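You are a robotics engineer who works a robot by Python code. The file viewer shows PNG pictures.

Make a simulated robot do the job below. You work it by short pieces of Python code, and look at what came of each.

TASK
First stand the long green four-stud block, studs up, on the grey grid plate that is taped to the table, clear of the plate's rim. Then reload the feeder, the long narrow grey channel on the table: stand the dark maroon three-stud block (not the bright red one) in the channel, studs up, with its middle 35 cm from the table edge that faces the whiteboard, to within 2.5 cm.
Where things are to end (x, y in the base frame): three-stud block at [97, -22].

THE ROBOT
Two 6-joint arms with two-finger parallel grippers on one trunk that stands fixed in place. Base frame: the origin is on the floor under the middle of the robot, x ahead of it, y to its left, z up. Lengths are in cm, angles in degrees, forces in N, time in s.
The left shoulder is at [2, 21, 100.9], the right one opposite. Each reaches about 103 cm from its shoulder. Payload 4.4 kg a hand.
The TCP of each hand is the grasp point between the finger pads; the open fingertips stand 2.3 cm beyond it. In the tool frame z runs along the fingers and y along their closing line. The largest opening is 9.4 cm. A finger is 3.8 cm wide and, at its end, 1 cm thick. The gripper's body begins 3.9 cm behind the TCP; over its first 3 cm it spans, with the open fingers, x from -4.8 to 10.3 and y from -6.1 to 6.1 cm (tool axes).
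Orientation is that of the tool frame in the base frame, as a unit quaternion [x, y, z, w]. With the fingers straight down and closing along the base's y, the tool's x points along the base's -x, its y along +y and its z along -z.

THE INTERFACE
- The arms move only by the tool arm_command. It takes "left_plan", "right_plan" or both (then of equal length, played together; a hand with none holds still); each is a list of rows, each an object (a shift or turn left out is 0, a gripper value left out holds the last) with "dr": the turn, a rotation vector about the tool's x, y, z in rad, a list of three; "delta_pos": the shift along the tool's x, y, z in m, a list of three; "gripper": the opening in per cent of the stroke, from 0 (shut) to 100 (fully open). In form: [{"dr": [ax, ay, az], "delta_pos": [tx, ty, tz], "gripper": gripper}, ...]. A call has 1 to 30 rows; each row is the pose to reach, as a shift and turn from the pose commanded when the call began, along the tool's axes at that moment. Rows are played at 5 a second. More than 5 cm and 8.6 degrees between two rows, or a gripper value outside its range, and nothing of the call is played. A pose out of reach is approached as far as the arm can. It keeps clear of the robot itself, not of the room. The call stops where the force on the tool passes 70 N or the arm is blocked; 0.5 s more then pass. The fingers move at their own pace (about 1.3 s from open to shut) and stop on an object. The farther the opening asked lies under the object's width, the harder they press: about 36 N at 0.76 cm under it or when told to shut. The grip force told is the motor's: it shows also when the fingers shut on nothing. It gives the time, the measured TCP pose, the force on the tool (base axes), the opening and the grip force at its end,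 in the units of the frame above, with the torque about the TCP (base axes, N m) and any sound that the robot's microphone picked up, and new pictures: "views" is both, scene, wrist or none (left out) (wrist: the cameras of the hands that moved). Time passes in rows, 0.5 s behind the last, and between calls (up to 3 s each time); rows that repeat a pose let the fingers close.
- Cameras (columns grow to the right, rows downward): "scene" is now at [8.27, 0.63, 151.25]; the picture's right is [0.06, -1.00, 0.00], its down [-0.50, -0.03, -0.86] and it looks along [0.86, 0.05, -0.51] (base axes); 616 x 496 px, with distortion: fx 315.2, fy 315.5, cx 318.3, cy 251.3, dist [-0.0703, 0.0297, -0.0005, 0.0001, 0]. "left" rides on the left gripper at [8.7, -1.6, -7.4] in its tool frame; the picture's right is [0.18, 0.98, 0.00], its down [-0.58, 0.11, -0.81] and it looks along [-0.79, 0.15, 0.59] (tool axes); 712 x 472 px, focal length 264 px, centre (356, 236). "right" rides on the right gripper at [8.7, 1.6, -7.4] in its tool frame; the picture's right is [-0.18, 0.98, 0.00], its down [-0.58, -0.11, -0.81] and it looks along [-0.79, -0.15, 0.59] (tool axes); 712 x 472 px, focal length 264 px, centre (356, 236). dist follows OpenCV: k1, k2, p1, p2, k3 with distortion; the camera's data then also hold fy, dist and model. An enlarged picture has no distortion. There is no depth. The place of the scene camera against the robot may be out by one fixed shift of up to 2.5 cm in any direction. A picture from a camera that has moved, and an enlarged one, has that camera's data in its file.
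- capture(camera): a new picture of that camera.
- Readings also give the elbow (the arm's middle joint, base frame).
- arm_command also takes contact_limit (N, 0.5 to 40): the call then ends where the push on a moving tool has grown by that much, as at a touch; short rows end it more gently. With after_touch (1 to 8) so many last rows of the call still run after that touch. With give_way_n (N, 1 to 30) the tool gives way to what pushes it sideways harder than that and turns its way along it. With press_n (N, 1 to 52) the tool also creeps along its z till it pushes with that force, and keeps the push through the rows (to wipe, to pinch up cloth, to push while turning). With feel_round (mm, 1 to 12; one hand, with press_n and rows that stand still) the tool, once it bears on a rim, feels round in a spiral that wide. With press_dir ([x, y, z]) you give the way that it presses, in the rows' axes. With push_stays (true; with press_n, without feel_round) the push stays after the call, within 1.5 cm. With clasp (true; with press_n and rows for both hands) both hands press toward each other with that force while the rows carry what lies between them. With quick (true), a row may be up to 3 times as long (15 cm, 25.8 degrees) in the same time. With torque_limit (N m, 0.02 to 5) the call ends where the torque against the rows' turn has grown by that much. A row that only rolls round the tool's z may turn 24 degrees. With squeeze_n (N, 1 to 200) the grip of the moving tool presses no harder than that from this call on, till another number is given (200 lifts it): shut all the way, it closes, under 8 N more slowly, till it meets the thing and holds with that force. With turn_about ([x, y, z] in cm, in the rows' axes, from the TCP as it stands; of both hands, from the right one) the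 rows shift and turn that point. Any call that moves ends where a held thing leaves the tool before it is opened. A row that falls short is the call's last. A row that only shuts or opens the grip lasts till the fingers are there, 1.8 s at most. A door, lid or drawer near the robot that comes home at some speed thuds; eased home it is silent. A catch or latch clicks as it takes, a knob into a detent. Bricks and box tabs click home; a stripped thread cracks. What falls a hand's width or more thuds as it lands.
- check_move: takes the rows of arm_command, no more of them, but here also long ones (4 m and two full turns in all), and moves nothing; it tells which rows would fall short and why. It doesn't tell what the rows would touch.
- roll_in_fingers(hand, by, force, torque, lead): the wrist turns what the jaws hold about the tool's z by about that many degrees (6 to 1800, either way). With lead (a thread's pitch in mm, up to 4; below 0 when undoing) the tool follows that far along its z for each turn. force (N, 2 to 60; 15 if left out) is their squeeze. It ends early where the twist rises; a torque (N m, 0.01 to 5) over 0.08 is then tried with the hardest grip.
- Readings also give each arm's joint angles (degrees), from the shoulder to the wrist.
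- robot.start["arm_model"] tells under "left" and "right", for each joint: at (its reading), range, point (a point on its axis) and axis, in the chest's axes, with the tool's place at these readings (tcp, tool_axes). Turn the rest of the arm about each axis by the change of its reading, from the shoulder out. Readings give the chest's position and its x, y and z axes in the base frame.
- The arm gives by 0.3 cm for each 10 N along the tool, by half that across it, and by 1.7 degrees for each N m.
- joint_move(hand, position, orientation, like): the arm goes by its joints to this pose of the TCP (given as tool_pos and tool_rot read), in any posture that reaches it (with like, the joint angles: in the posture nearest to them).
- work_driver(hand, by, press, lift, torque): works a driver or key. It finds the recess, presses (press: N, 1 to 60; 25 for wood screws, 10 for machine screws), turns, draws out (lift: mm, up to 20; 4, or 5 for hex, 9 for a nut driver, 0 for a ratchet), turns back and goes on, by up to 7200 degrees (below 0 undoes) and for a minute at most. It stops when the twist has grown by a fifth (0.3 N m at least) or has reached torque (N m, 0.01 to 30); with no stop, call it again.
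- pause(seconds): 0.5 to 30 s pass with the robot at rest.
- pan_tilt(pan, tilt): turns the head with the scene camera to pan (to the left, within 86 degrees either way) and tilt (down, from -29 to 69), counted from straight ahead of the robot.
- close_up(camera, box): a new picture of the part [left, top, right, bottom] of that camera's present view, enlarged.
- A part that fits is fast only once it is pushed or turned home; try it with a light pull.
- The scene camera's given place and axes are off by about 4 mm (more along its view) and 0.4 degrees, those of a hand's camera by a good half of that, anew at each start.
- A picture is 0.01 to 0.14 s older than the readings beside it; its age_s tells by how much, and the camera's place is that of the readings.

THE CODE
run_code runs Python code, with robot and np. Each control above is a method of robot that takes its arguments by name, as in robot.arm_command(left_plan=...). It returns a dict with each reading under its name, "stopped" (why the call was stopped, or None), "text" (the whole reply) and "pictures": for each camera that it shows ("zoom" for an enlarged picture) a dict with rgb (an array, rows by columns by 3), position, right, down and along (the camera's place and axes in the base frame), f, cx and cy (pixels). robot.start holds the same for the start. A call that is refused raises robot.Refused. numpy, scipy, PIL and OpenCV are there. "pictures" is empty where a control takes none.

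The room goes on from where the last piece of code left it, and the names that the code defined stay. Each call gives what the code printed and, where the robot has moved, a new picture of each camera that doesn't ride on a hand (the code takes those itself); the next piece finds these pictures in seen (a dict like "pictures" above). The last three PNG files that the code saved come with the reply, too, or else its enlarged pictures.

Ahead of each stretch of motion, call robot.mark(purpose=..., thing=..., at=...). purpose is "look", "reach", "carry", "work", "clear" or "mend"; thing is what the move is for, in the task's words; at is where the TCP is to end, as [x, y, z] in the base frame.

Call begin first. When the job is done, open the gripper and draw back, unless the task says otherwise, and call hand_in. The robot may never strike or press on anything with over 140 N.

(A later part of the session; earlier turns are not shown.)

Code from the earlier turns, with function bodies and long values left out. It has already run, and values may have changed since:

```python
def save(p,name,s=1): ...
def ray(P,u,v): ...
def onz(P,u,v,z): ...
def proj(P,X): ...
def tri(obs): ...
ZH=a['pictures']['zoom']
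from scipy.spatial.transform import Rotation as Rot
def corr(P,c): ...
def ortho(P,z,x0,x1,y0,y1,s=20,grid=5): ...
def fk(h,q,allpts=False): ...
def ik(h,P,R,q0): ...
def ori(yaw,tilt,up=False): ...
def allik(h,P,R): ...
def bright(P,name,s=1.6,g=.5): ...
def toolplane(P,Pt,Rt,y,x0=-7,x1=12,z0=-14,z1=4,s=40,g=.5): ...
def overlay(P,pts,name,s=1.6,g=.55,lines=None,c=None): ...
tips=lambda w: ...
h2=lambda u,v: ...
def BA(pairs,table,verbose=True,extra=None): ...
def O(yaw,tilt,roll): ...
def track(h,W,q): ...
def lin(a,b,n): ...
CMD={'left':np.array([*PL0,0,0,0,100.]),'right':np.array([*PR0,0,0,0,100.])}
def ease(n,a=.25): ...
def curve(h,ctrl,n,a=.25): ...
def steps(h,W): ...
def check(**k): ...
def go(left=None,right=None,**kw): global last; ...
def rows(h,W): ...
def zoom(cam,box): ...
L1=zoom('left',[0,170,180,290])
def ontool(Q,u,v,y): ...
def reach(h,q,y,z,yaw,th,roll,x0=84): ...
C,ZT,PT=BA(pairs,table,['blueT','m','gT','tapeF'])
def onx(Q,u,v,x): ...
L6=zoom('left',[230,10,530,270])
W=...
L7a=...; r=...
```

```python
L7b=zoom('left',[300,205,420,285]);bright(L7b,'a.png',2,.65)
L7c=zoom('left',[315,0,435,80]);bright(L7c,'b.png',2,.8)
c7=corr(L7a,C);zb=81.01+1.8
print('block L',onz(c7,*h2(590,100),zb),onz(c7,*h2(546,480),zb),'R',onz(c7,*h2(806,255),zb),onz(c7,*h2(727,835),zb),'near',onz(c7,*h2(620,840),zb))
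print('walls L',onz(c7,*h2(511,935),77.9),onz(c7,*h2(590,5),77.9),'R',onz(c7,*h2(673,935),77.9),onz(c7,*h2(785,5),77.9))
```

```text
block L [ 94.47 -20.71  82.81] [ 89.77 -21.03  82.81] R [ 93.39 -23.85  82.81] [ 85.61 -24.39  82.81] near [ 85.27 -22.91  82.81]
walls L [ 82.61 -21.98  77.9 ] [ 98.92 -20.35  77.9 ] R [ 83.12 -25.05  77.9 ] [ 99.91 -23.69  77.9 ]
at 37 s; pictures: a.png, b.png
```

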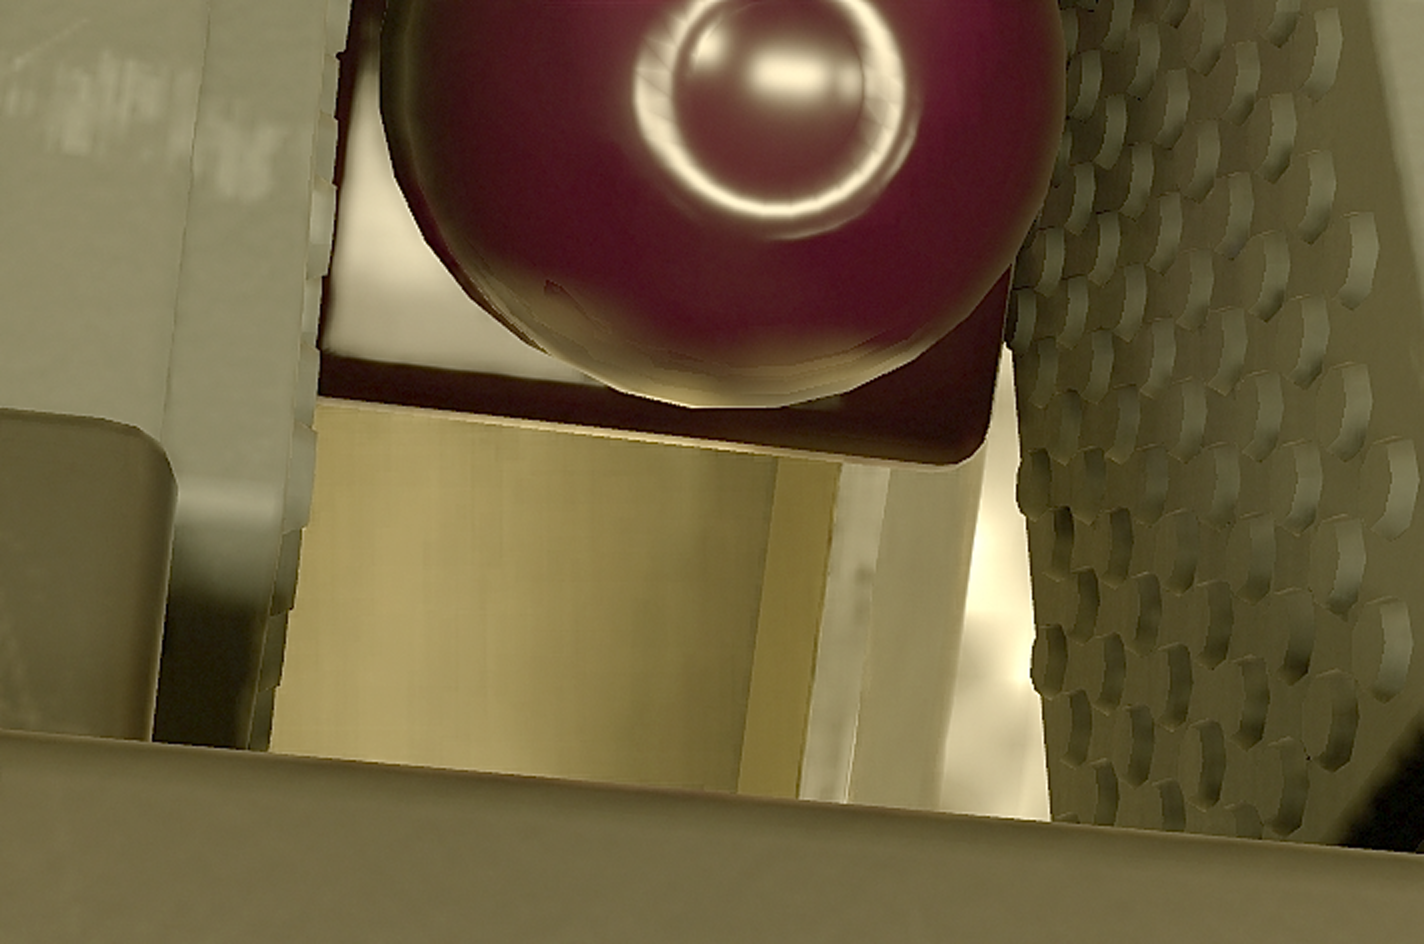

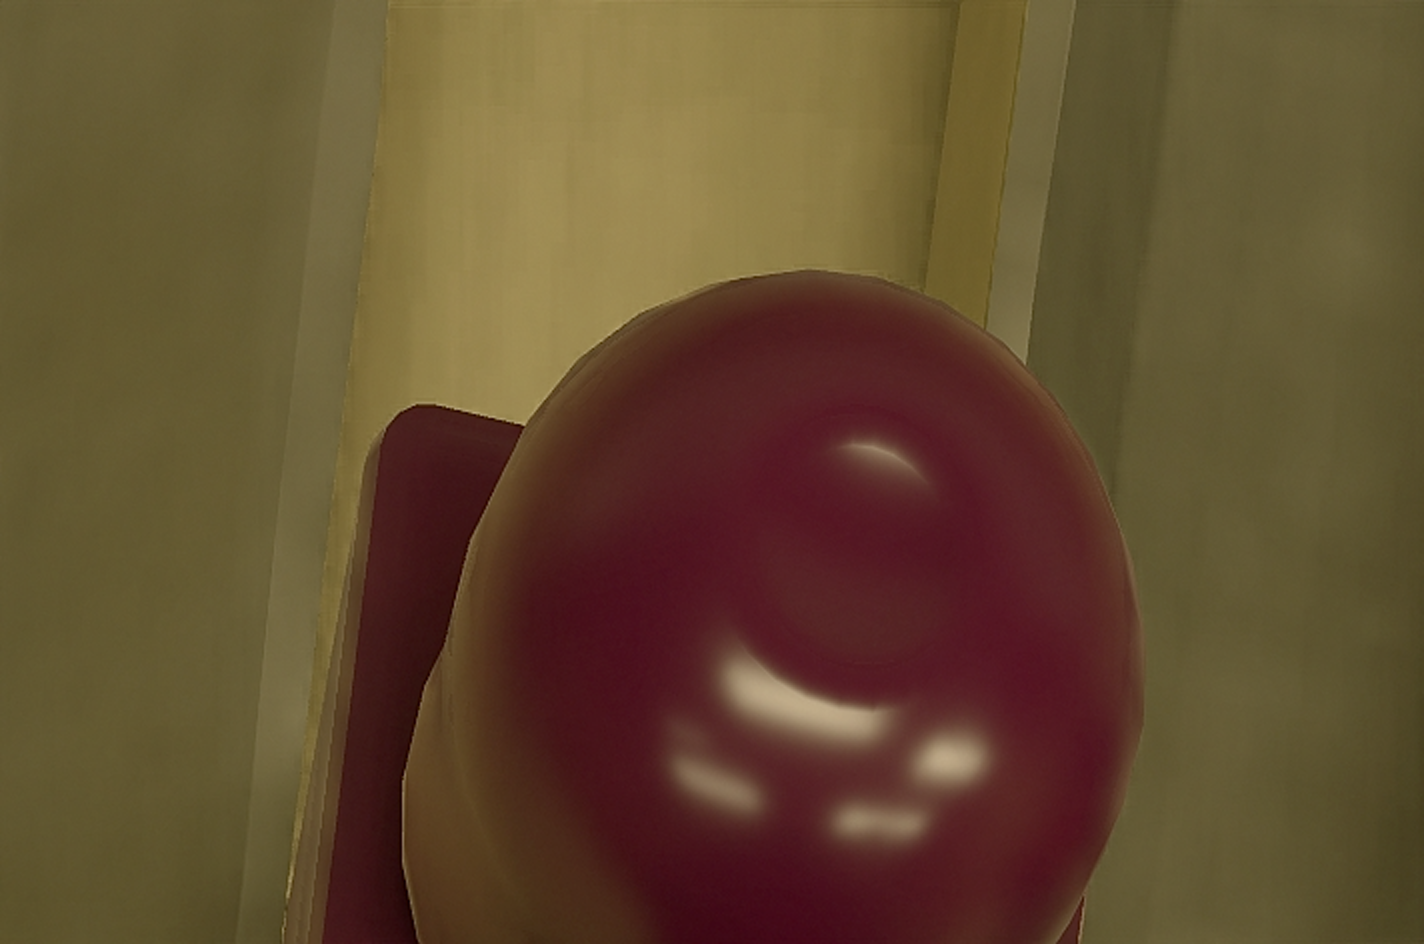

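```python
oL=[4.65,48,180,0]
W=[np.array([86.5,y,z,*oL]) for y,z in [(-23.18,84.2),(-23.25,83.9),(-23.25,83.65),(-23.25,83.4),(-23.24,83.1),(-23.23,82.7),(-23.22,82.3),(-23.22,82.0),(-23.22,81.82),(-23.22,81.68),(-23.22,81.56),(-23.22,81.44),(-23.22,81.32),(-23.22,81.2)]]
r=go(left=W,contact_limit=3,views='none')
L8=zoom('left',[230,10,530,270]);bright(L8,'a.png',2,.55)
Z9=zoom('scene',[365,268,445,335]);bright(Z9,'b.png',1.8,.6)
```

```text
left pos err [0.05 0.23 0.42] rot err [0.05 0.16 0.02]
t: 40.7
left_tool_pos: [86.55, -22.99, 81.62]
left_tool_rot: [0.913, 0.037, 0.405, -0.017]
left_contact_force: [-0.6, 0.1, 0.4]
left_torque: [-0.02, -0.01, 0.02]
left_gripper_width: 3.08
left_grip_force: 36.3
left_joint angles: [-30.2, 93.8, 0.0, 36.2, -76.5, 39.7, -95.6]
left_elbow: [42.01, -3.61, 102.44]
right_tool_pos: [65.93, -52.02, 99.19]
right_tool_rot: [0.895, -0.426, 0.112, -0.063]
right_contact_force: [-0.3, 0.1, -0.4]
right_torque: [0.02, 0.0, -0.02]
right_gripper_width: 5.06
right_grip_force: 0.0
right_joint angles: [16.2, 32.0, 0.0, 86.9, -19.9, 42.8, -135.3]
right_elbow: [29.17, -41.44, 133.32]
left joints allow a turn about the tool's z of: [70.0, -260.0]
chest position: [-0.1, 0.03, 100.85]
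chest axes: [[1.0, -0.0001, 0.0], [0.0001, 1.0, 0.0], [0.0, 0.0, 1.0]]
head pan, tilt: [3.2, 30.4]
stopped in row 14 (left hand): the force on the tool changed by as much as was asked; the commanded pose now lies on the row's line, as far along as the tool got
at 41 s; pictures: scene, a.png, b.png
```

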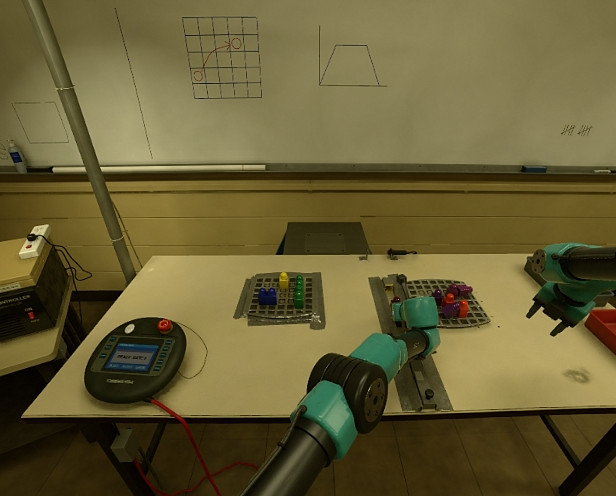

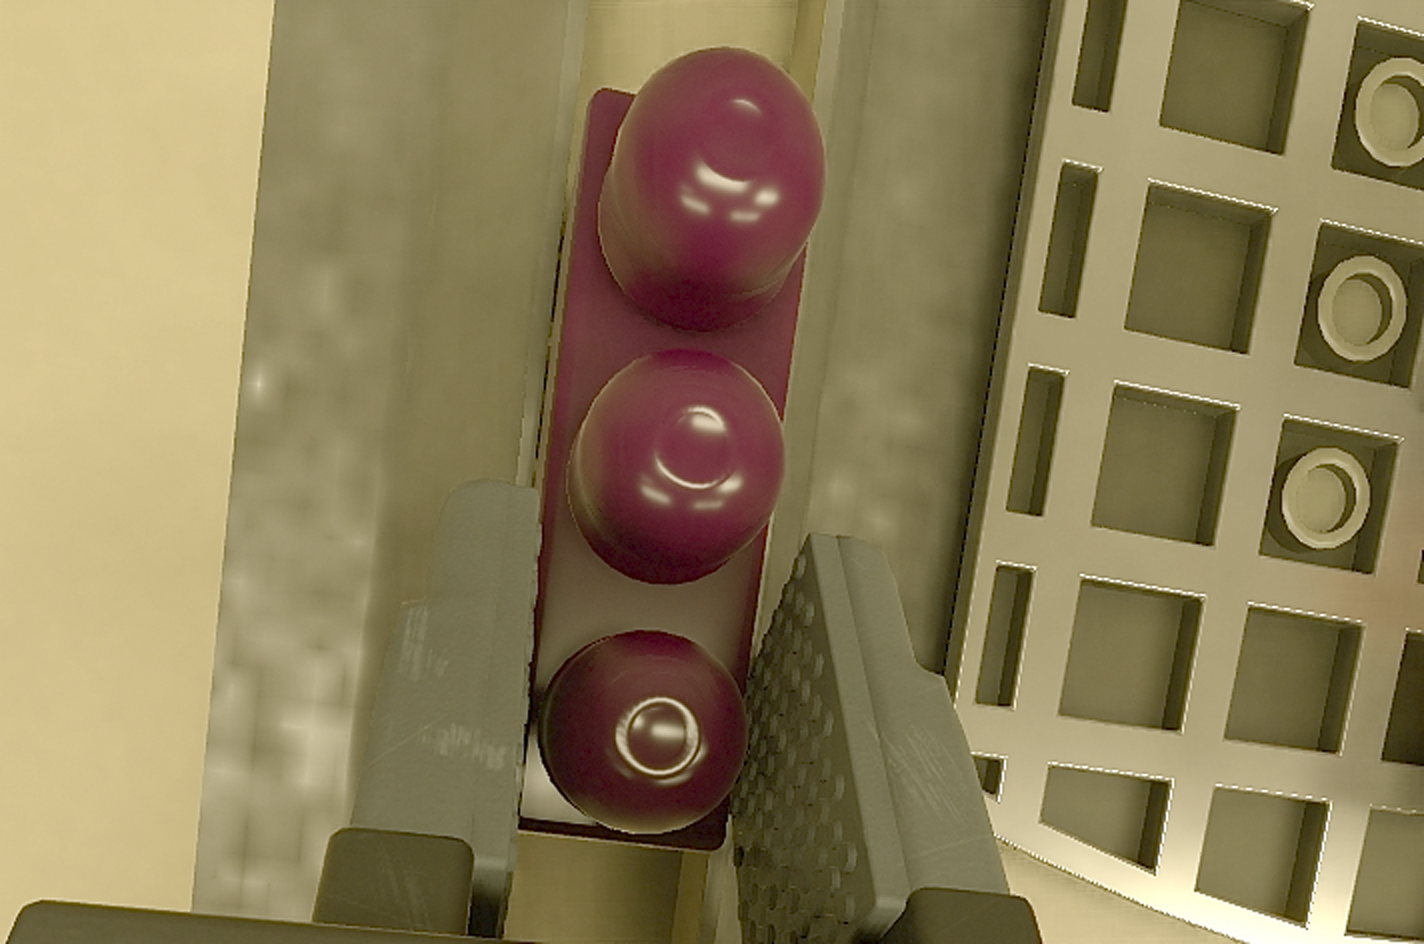

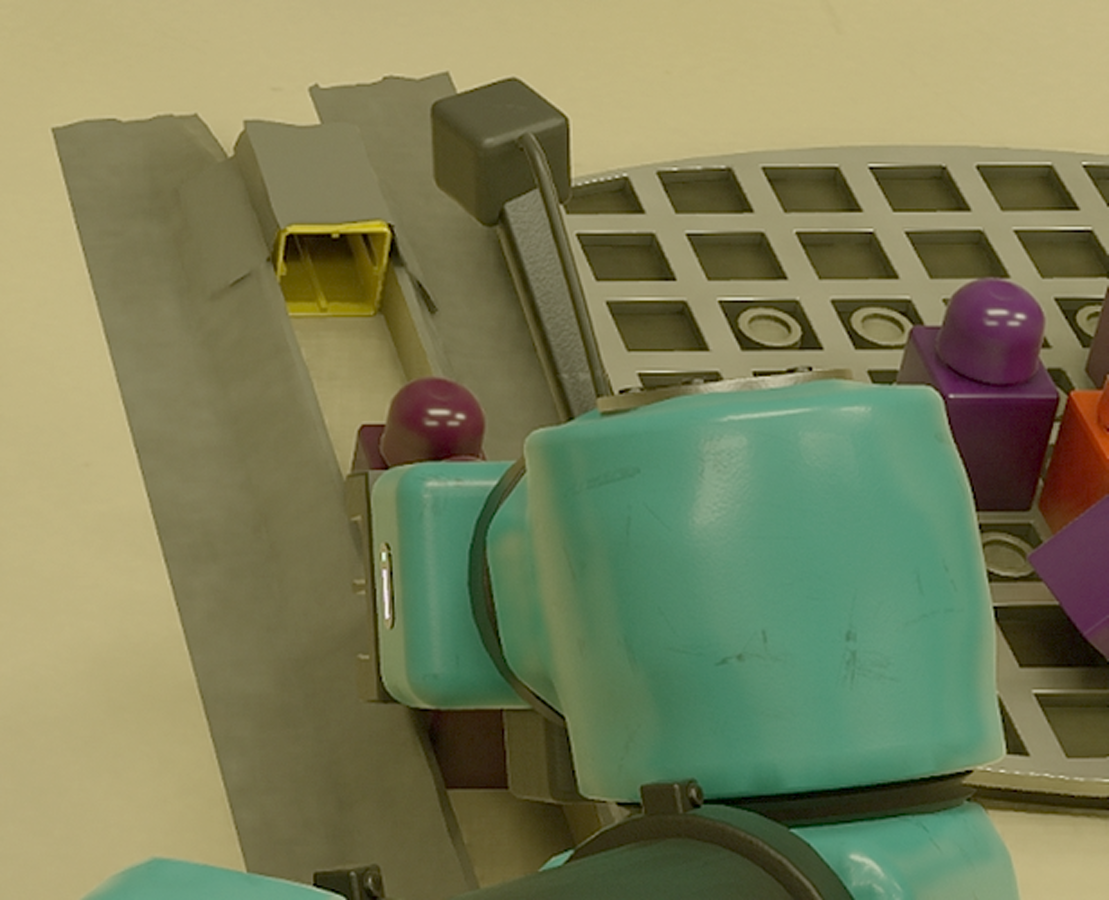

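```python
cZH=corr(ZH,C);cL1=corr(L1,C)
E=[onz(cZH,u,v,ZT) for u,v in [(0,98),(300,97),(600,96)]]+[onz(cL1,*h2(u,v),ZT) for u,v in [(0,677),(760,714)]]
print(E); E=np.array(E); pe=np.polyfit(E[:,1],E[:,0],1); print('edge',pe,'goal x',np.polyval(pe,-22.3)-35*np.hypot(1,pe[0]))
ax=lambda x:-22.99+(x-86.55)*np.tan(np.radians(4.3))
W=[np.r_[CMD['left'][:6],48]]
for x,f,g in [(86.1,.03,48),(85.1,.15,48),(83.8,.42,48),(82.6,.75,48),(81.95,.95,48),(81.75,1,30)]:
    W.append(np.array([x,ax(x)+.42*f,81.62-.57*f,4.65-10.65*f,48+8*f,180,g]))
W.append(np.r_[W[-1][:6],0])
r=check(left=W+[np.array([89.9,ax(89.9)+.42,81.05,-6,56,180,0])])
if 'every row is in reach' in r['text']:
    robot.mark(purpose='reach',thing='dark maroon three-stud block',at=[float(v) for v in W[-1][:3]])
    r=go(left=W,views='none')
    L9=zoom('left',[230,0,530,260]);bright(L9,'a.png',2,.55)
```

```text
[array([129.04,  15.18,  76.07]), array([131.04, -12.05,  76.07]), array([133.06, -39.48,  76.07]), array([135.4 , -67.56,  76.07]), array([133.22, -40.44,  76.07])]
edge [ -0.08 130.15] goal x 96.74881812822211
left steps (np.float64(8.17300592036427), np.float64(4.395352630774553))
every row is in reach
left pos err [-0.04 -0.03 -0.13] rot err [0.11 0.25 0.21]
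t: 43.3
left_tool_pos: [81.71, -22.96, 80.92]
left_tool_rot: [0.883, -0.045, 0.467, 0.023]
left_contact_force: [0.1, -0.1, 0.3]
left_torque: [0.0, -0.03, 0.04]
left_gripper_width: 0.0
left_grip_force: 28.0
left_joint angles: [-26.3, 81.8, 0.0, 67.3, -122.9, 33.8, -55.6]
left_elbow: [44.15, 2.48, 110.71]
right_tool_pos: [65.94, -52.01, 99.19]
right_tool_rot: [0.895, -0.426, 0.112, -0.063]
right_contact_force: [-0.2, -0.6, 0.2]
right_torque: [-0.02, 0.02, -0.03]
right_gripper_width: 5.06
right_grip_force: 0.1
right_joint angles: [16.2, 32.0, 0.0, 86.9, -19.9, 42.8, -135.3]
right_elbow: [29.17, -41.44, 133.32]
left joints allow a turn about the tool's z of: [110.0, -220.0]
chest position: [-0.1, 0.03, 100.85]
chest axes: [[1.0, 0.0, 0.0], [0.0, 1.0, 0.0], [0.0, 0.0, 1.0]]
head pan, tilt: [3.2, 30.4]
at 43 s; pictures: scene, a.png
```

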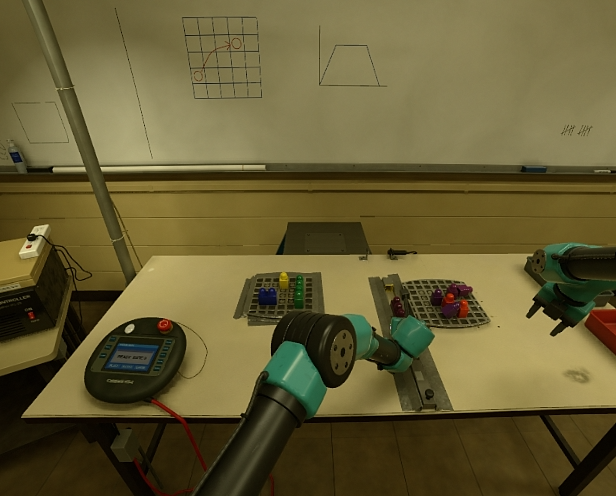

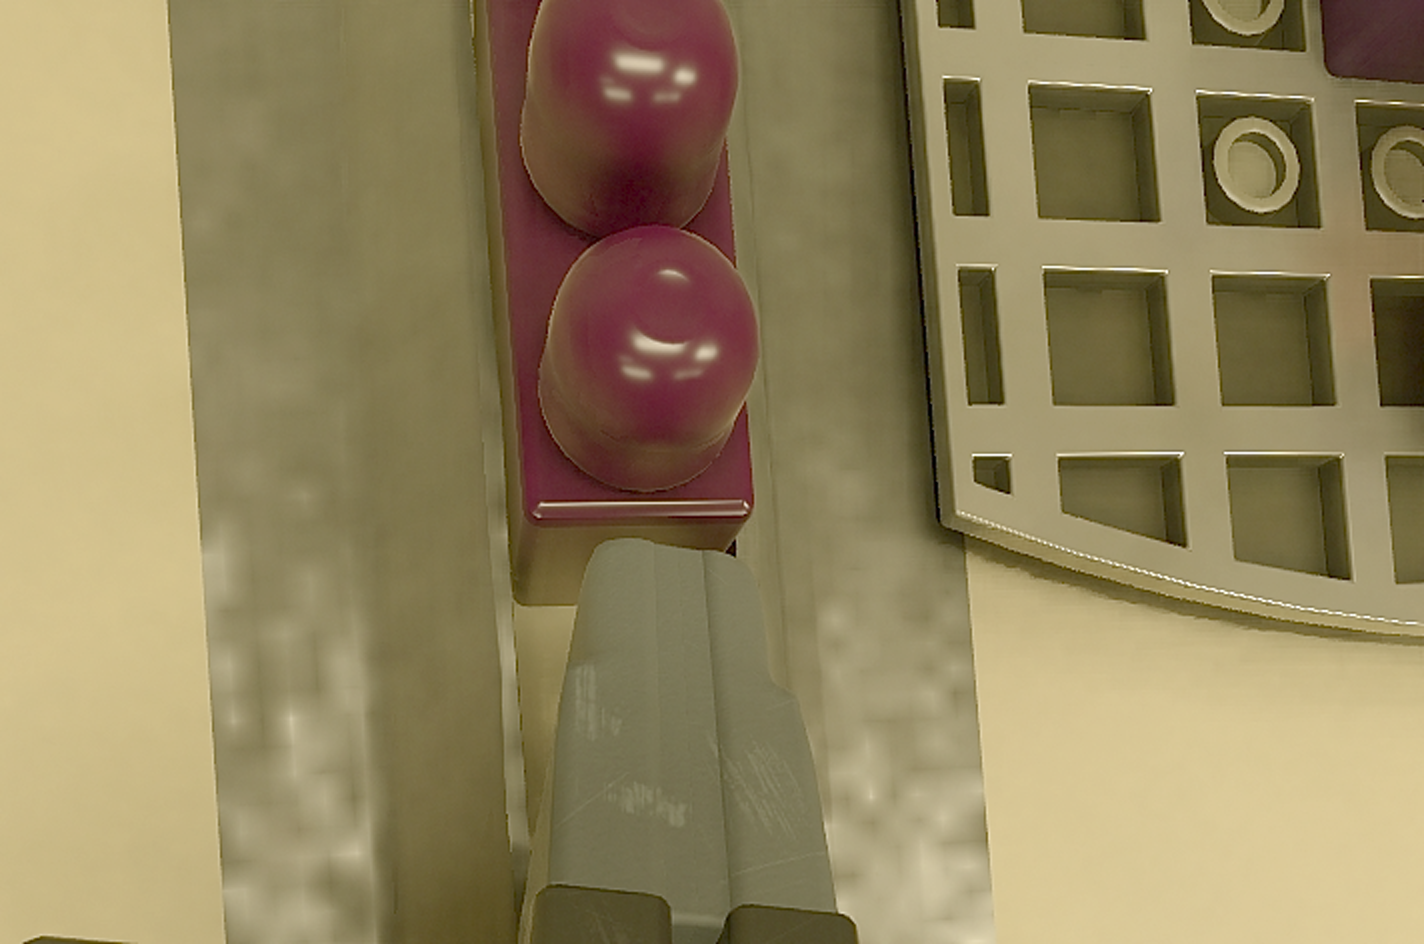

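```python
c9=corr(L9,C);print('near face',onz(c9,*h2(640,520),79.8))
W=curve('left',[[89.55,ax(89.55)+.40,81.1,-6,56,180,0]],19,.13)
robot.mark(purpose='work',thing='dark maroon three-stud block',at=[float(v) for v in W[-1][:3]])
r=go(left=W,contact_limit=6,views='none')
L10=zoom('left',[230,0,530,260]);bright(L10,'a.png',2,.55)
Z10=zoom('scene',[365,268,445,335]);bright(Z10,'b.png',1.8,.6)
```

```text
near face [ 85.48 -22.87  79.8 ]
left pos err [ 0.09 -0.12 -0.16] rot err [0.11 0.25 0.21]
t: 47.5
left_tool_pos: [89.64, -22.48, 80.94]
left_tool_rot: [0.883, -0.045, 0.467, 0.023]
left_contact_force: [0.6, 0.2, 0.0]
left_torque: [-0.01, 0.03, -0.01]
left_gripper_width: 0.0
left_grip_force: 28.0
left_joint angles: [-25.7, 93.7, 0.0, 38.4, -96.2, 27.5, -87.0]
left_elbow: [44.05, -0.32, 101.1]
right_tool_pos: [65.94, -52.01, 99.19]
right_tool_rot: [0.895, -0.426, 0.112, -0.063]
right_contact_force: [0.8, 0.3, 0.8]
right_torque: [-0.01, -0.02, -0.01]
right_gripper_width: 5.06
right_grip_force: 0.2
right_joint angles: [16.2, 32.0, 0.0, 86.9, -20.0, 42.8, -135.3]
right_elbow: [29.17, -41.44, 133.32]
left joints allow a turn about the tool's z of: [80.0, -260.0]
chest position: [-0.1, 0.03, 100.85]
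chest axes: [[1.0, 0.0, 0.0], [0.0, 1.0, 0.0], [0.0, 0.0, 1.0]]
head pan, tilt: [3.2, 30.4]
at 47 s; pictures: scene, a.png, b.png
```

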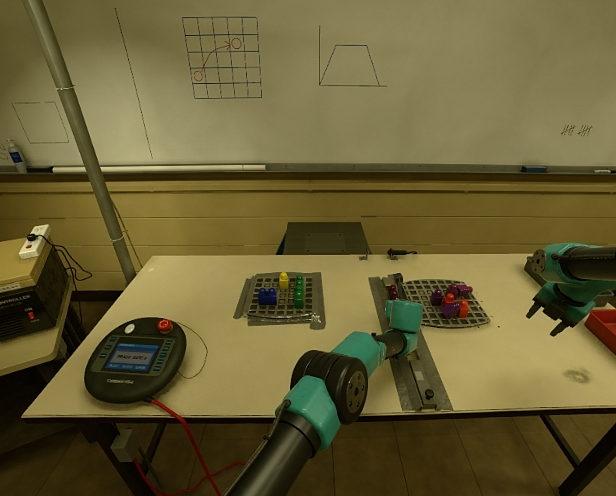

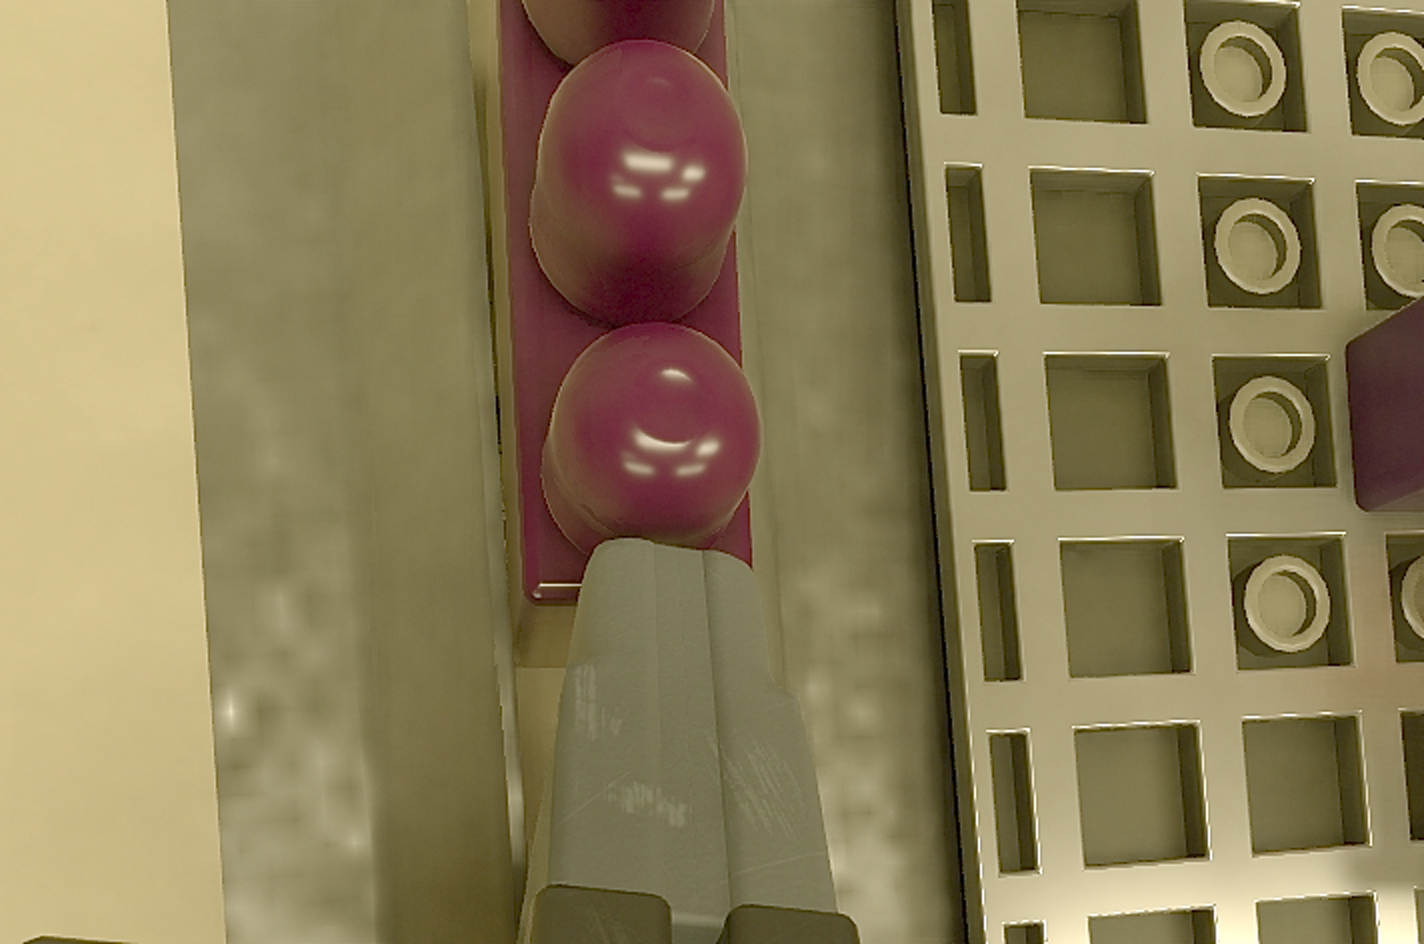

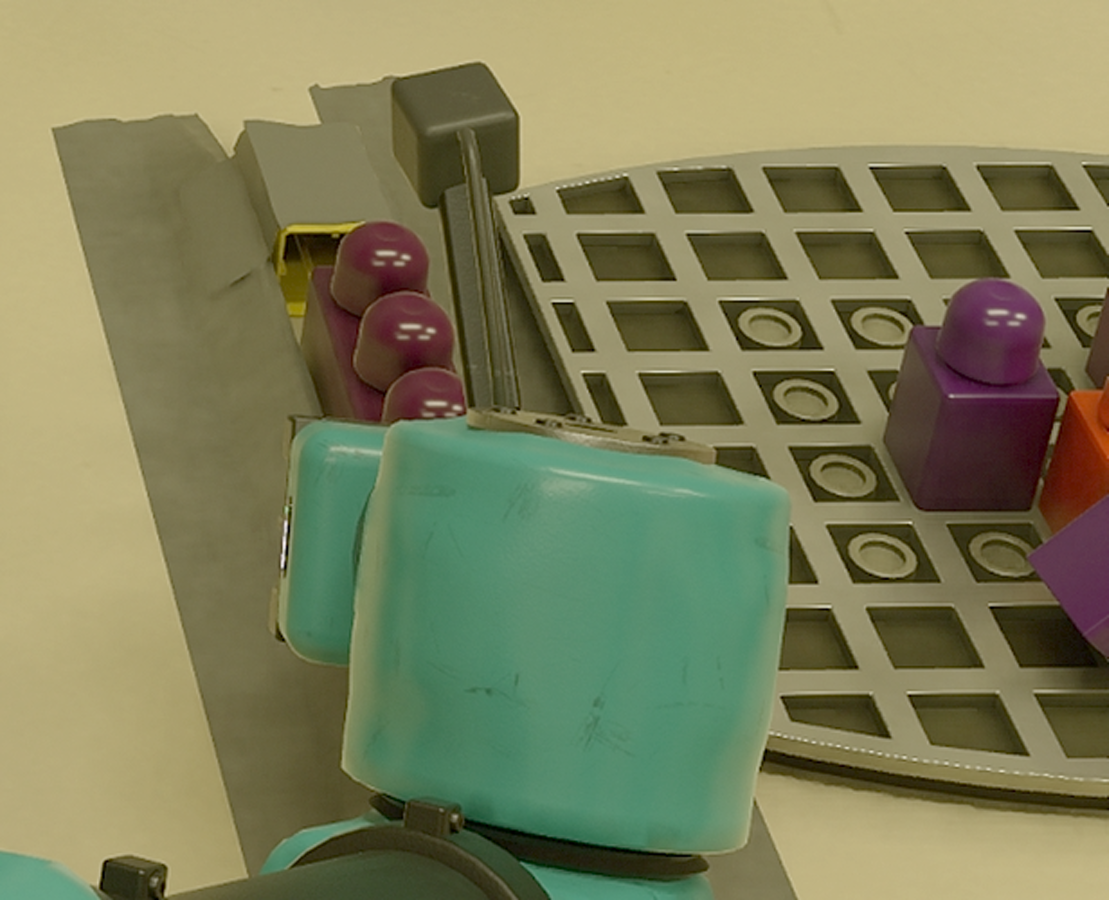

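```python
c10=corr(L10,C);nl=onz(c10,*h2(527,600),79.8);print('near left top',nl)
u=np.array([np.cos(np.radians(4.2)),np.sin(np.radians(4.2))]);mid=nl[:2]+4.68*u+1.5*np.array([u[1],-u[0]])
dist=(np.polyval(pe,mid[1])-mid[0])/np.hypot(1,pe[0]);print('middle',mid,'to far edge',dist)
W=curve('left',[[86.5,-22.5,81.5,-6,56,180,0],[82,-21.5,87,-7,50,178,30],[75,0,97,-10,32,168,100]],14,.35)
print([q.round().tolist() for q,e in track('left',W,last['left_joint angles'])][1::2])
r=check(left=W)
if abs(dist-35)<1 and 'every row is in reach' in r['text']:
    robot.mark(purpose='clear',thing='dark maroon three-stud block',at=[75,0,97])
    r=go(left=W,views='wrist');save(r['pictures']['left'],'c.png',1.5)
    Z11=zoom('scene',[360,255,500,365]);bright(Z11,'a.png',1.8,.7)
    Z12=zoom('scene',[225,250,335,340]);bright(Z12,'b.png',1.8,.7)
```

```text
near left top [ 92.2  -20.89  79.8 ]
middle [ 96.98 -22.05] to far edge 34.75422562906843
[[-25.0, 89.0, 0.0, 48.0, -106.0, 28.0, -77.0], [-26.0, 81.0, 0.0, 62.0, -111.0, 30.0, -68.0], [-26.0, 70.0, 0.0, 77.0, -107.0, 28.0, -68.0], [-24.0, 61.0, 0.0, 87.0, -100.0, 25.0, -73.0], [-22.0, 54.0, 0.0, 94.0, -87.0, 23.0, -84.0], [-21.0, 49.0, 0.0, 97.0, -75.0, 23.0, -94.0], [-21.0, 48.0, 0.0, 97.0, -71.0, 24.0, -98.0]]
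left steps (np.float64(3.7014319129172555), np.float64(3.219986750397265))
every row is in reach
left pos err [-0.06  0.02 -0.16] rot err [0.17 0.06 0.07]
t: 50.7
left_tool_pos: [74.94, 0.02, 96.84]
left_tool_rot: [0.961, 0.017, 0.27, 0.051]
left_contact_force: [0.0, 0.8, -0.5]
left_torque: [-0.02, 0.0, -0.01]
left_gripper_width: 9.3
left_grip_force: 0.1
left_joint angles: [-20.9, 48.0, 0.0, 97.8, -72.0, 23.5, -97.5]
left_elbow: [36.95, 18.39, 131.97]
right_tool_pos: [65.94, -52.0, 99.19]
right_tool_rot: [0.895, -0.426, 0.112, -0.063]
right_contact_force: [0.0, 0.4, 0.3]
right_torque: [0.03, 0.0, 0.04]
right_gripper_width: 5.06
right_grip_force: 0.0
right_joint angles: [16.2, 32.1, 0.0, 86.9, -19.9, 42.8, -135.3]
right_elbow: [29.17, -41.44, 133.32]
left joints allow a turn about the tool's z of: [70.0, -270.0]
chest position: [-0.1, 0.03, 100.85]
chest axes: [[1.0, 0.0, 0.0], [0.0, 1.0, 0.0], [0.0, 0.0, 1.0]]
head pan, tilt: [3.2, 30.4]
at 51 s; pictures: scene, c.png, a.png, b.png
```

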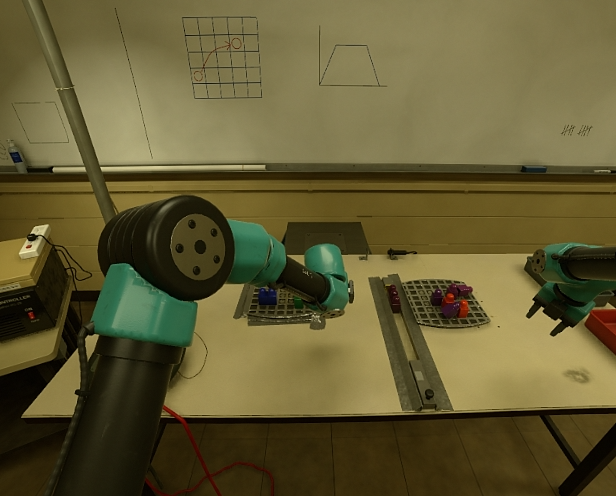

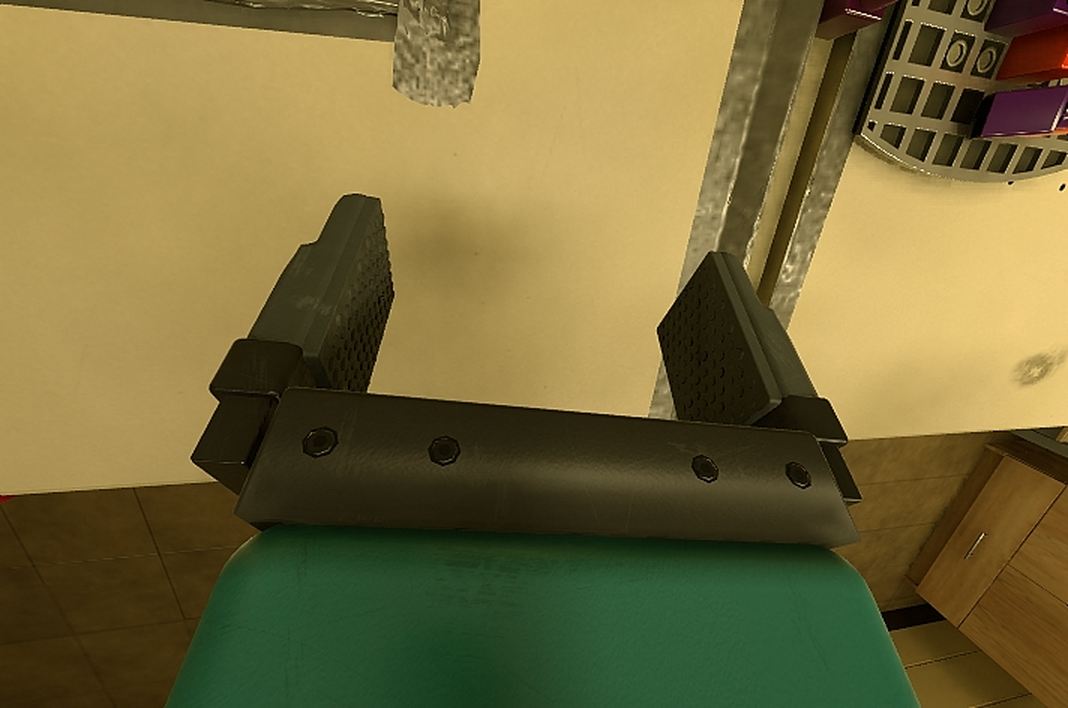

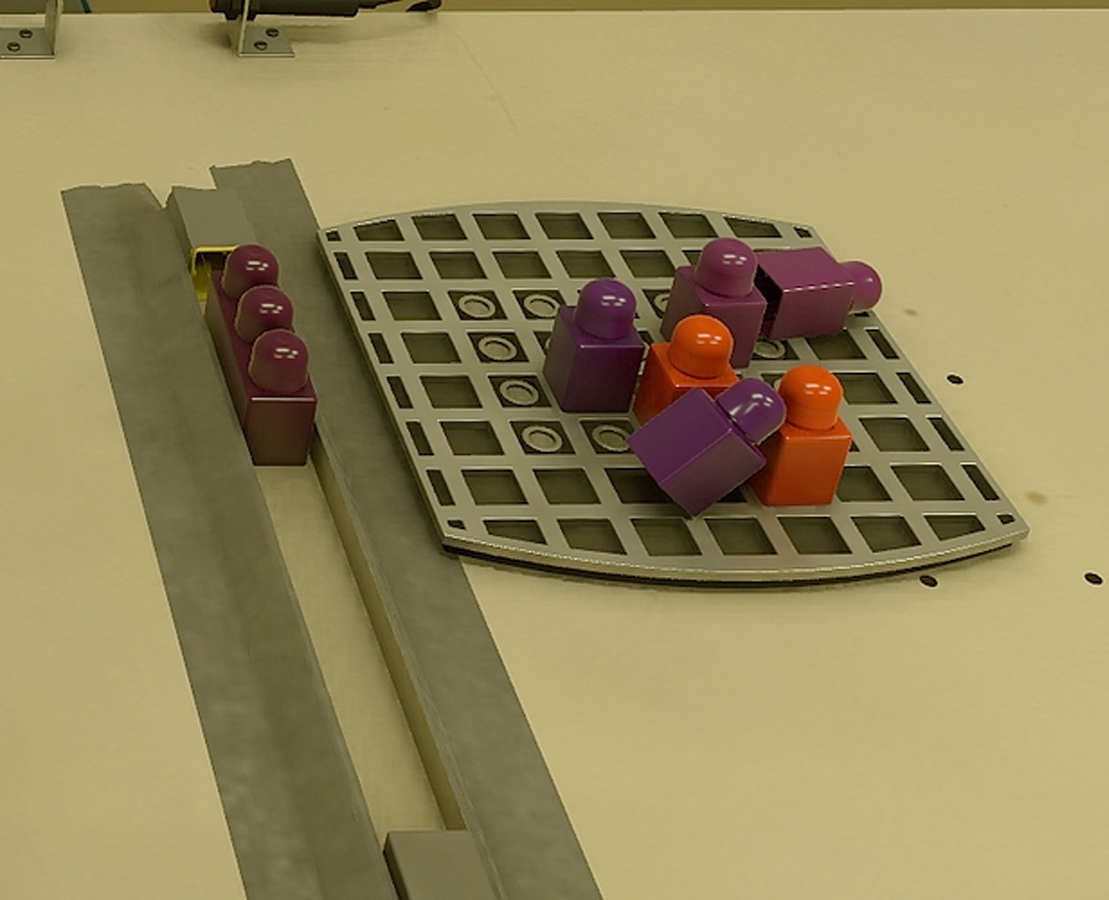

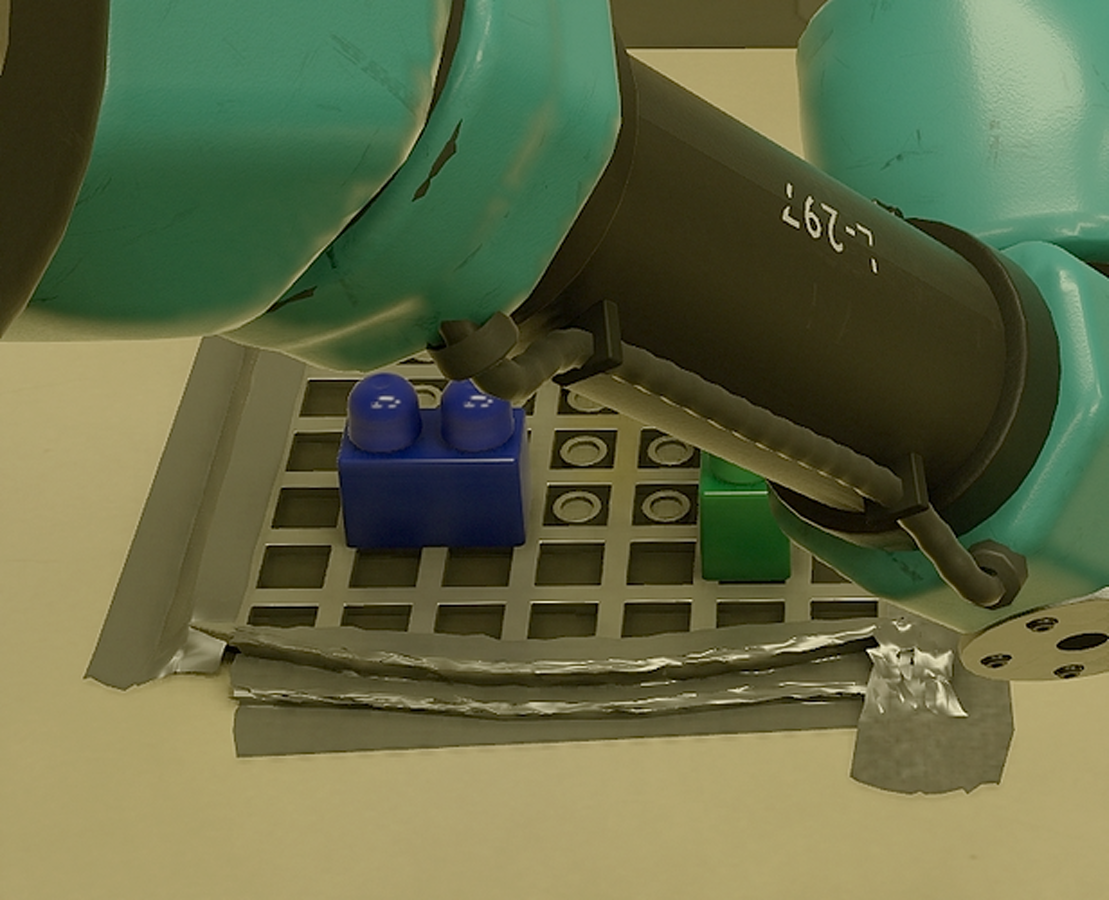

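Request:
hand_in()

```text
Handed in.
```

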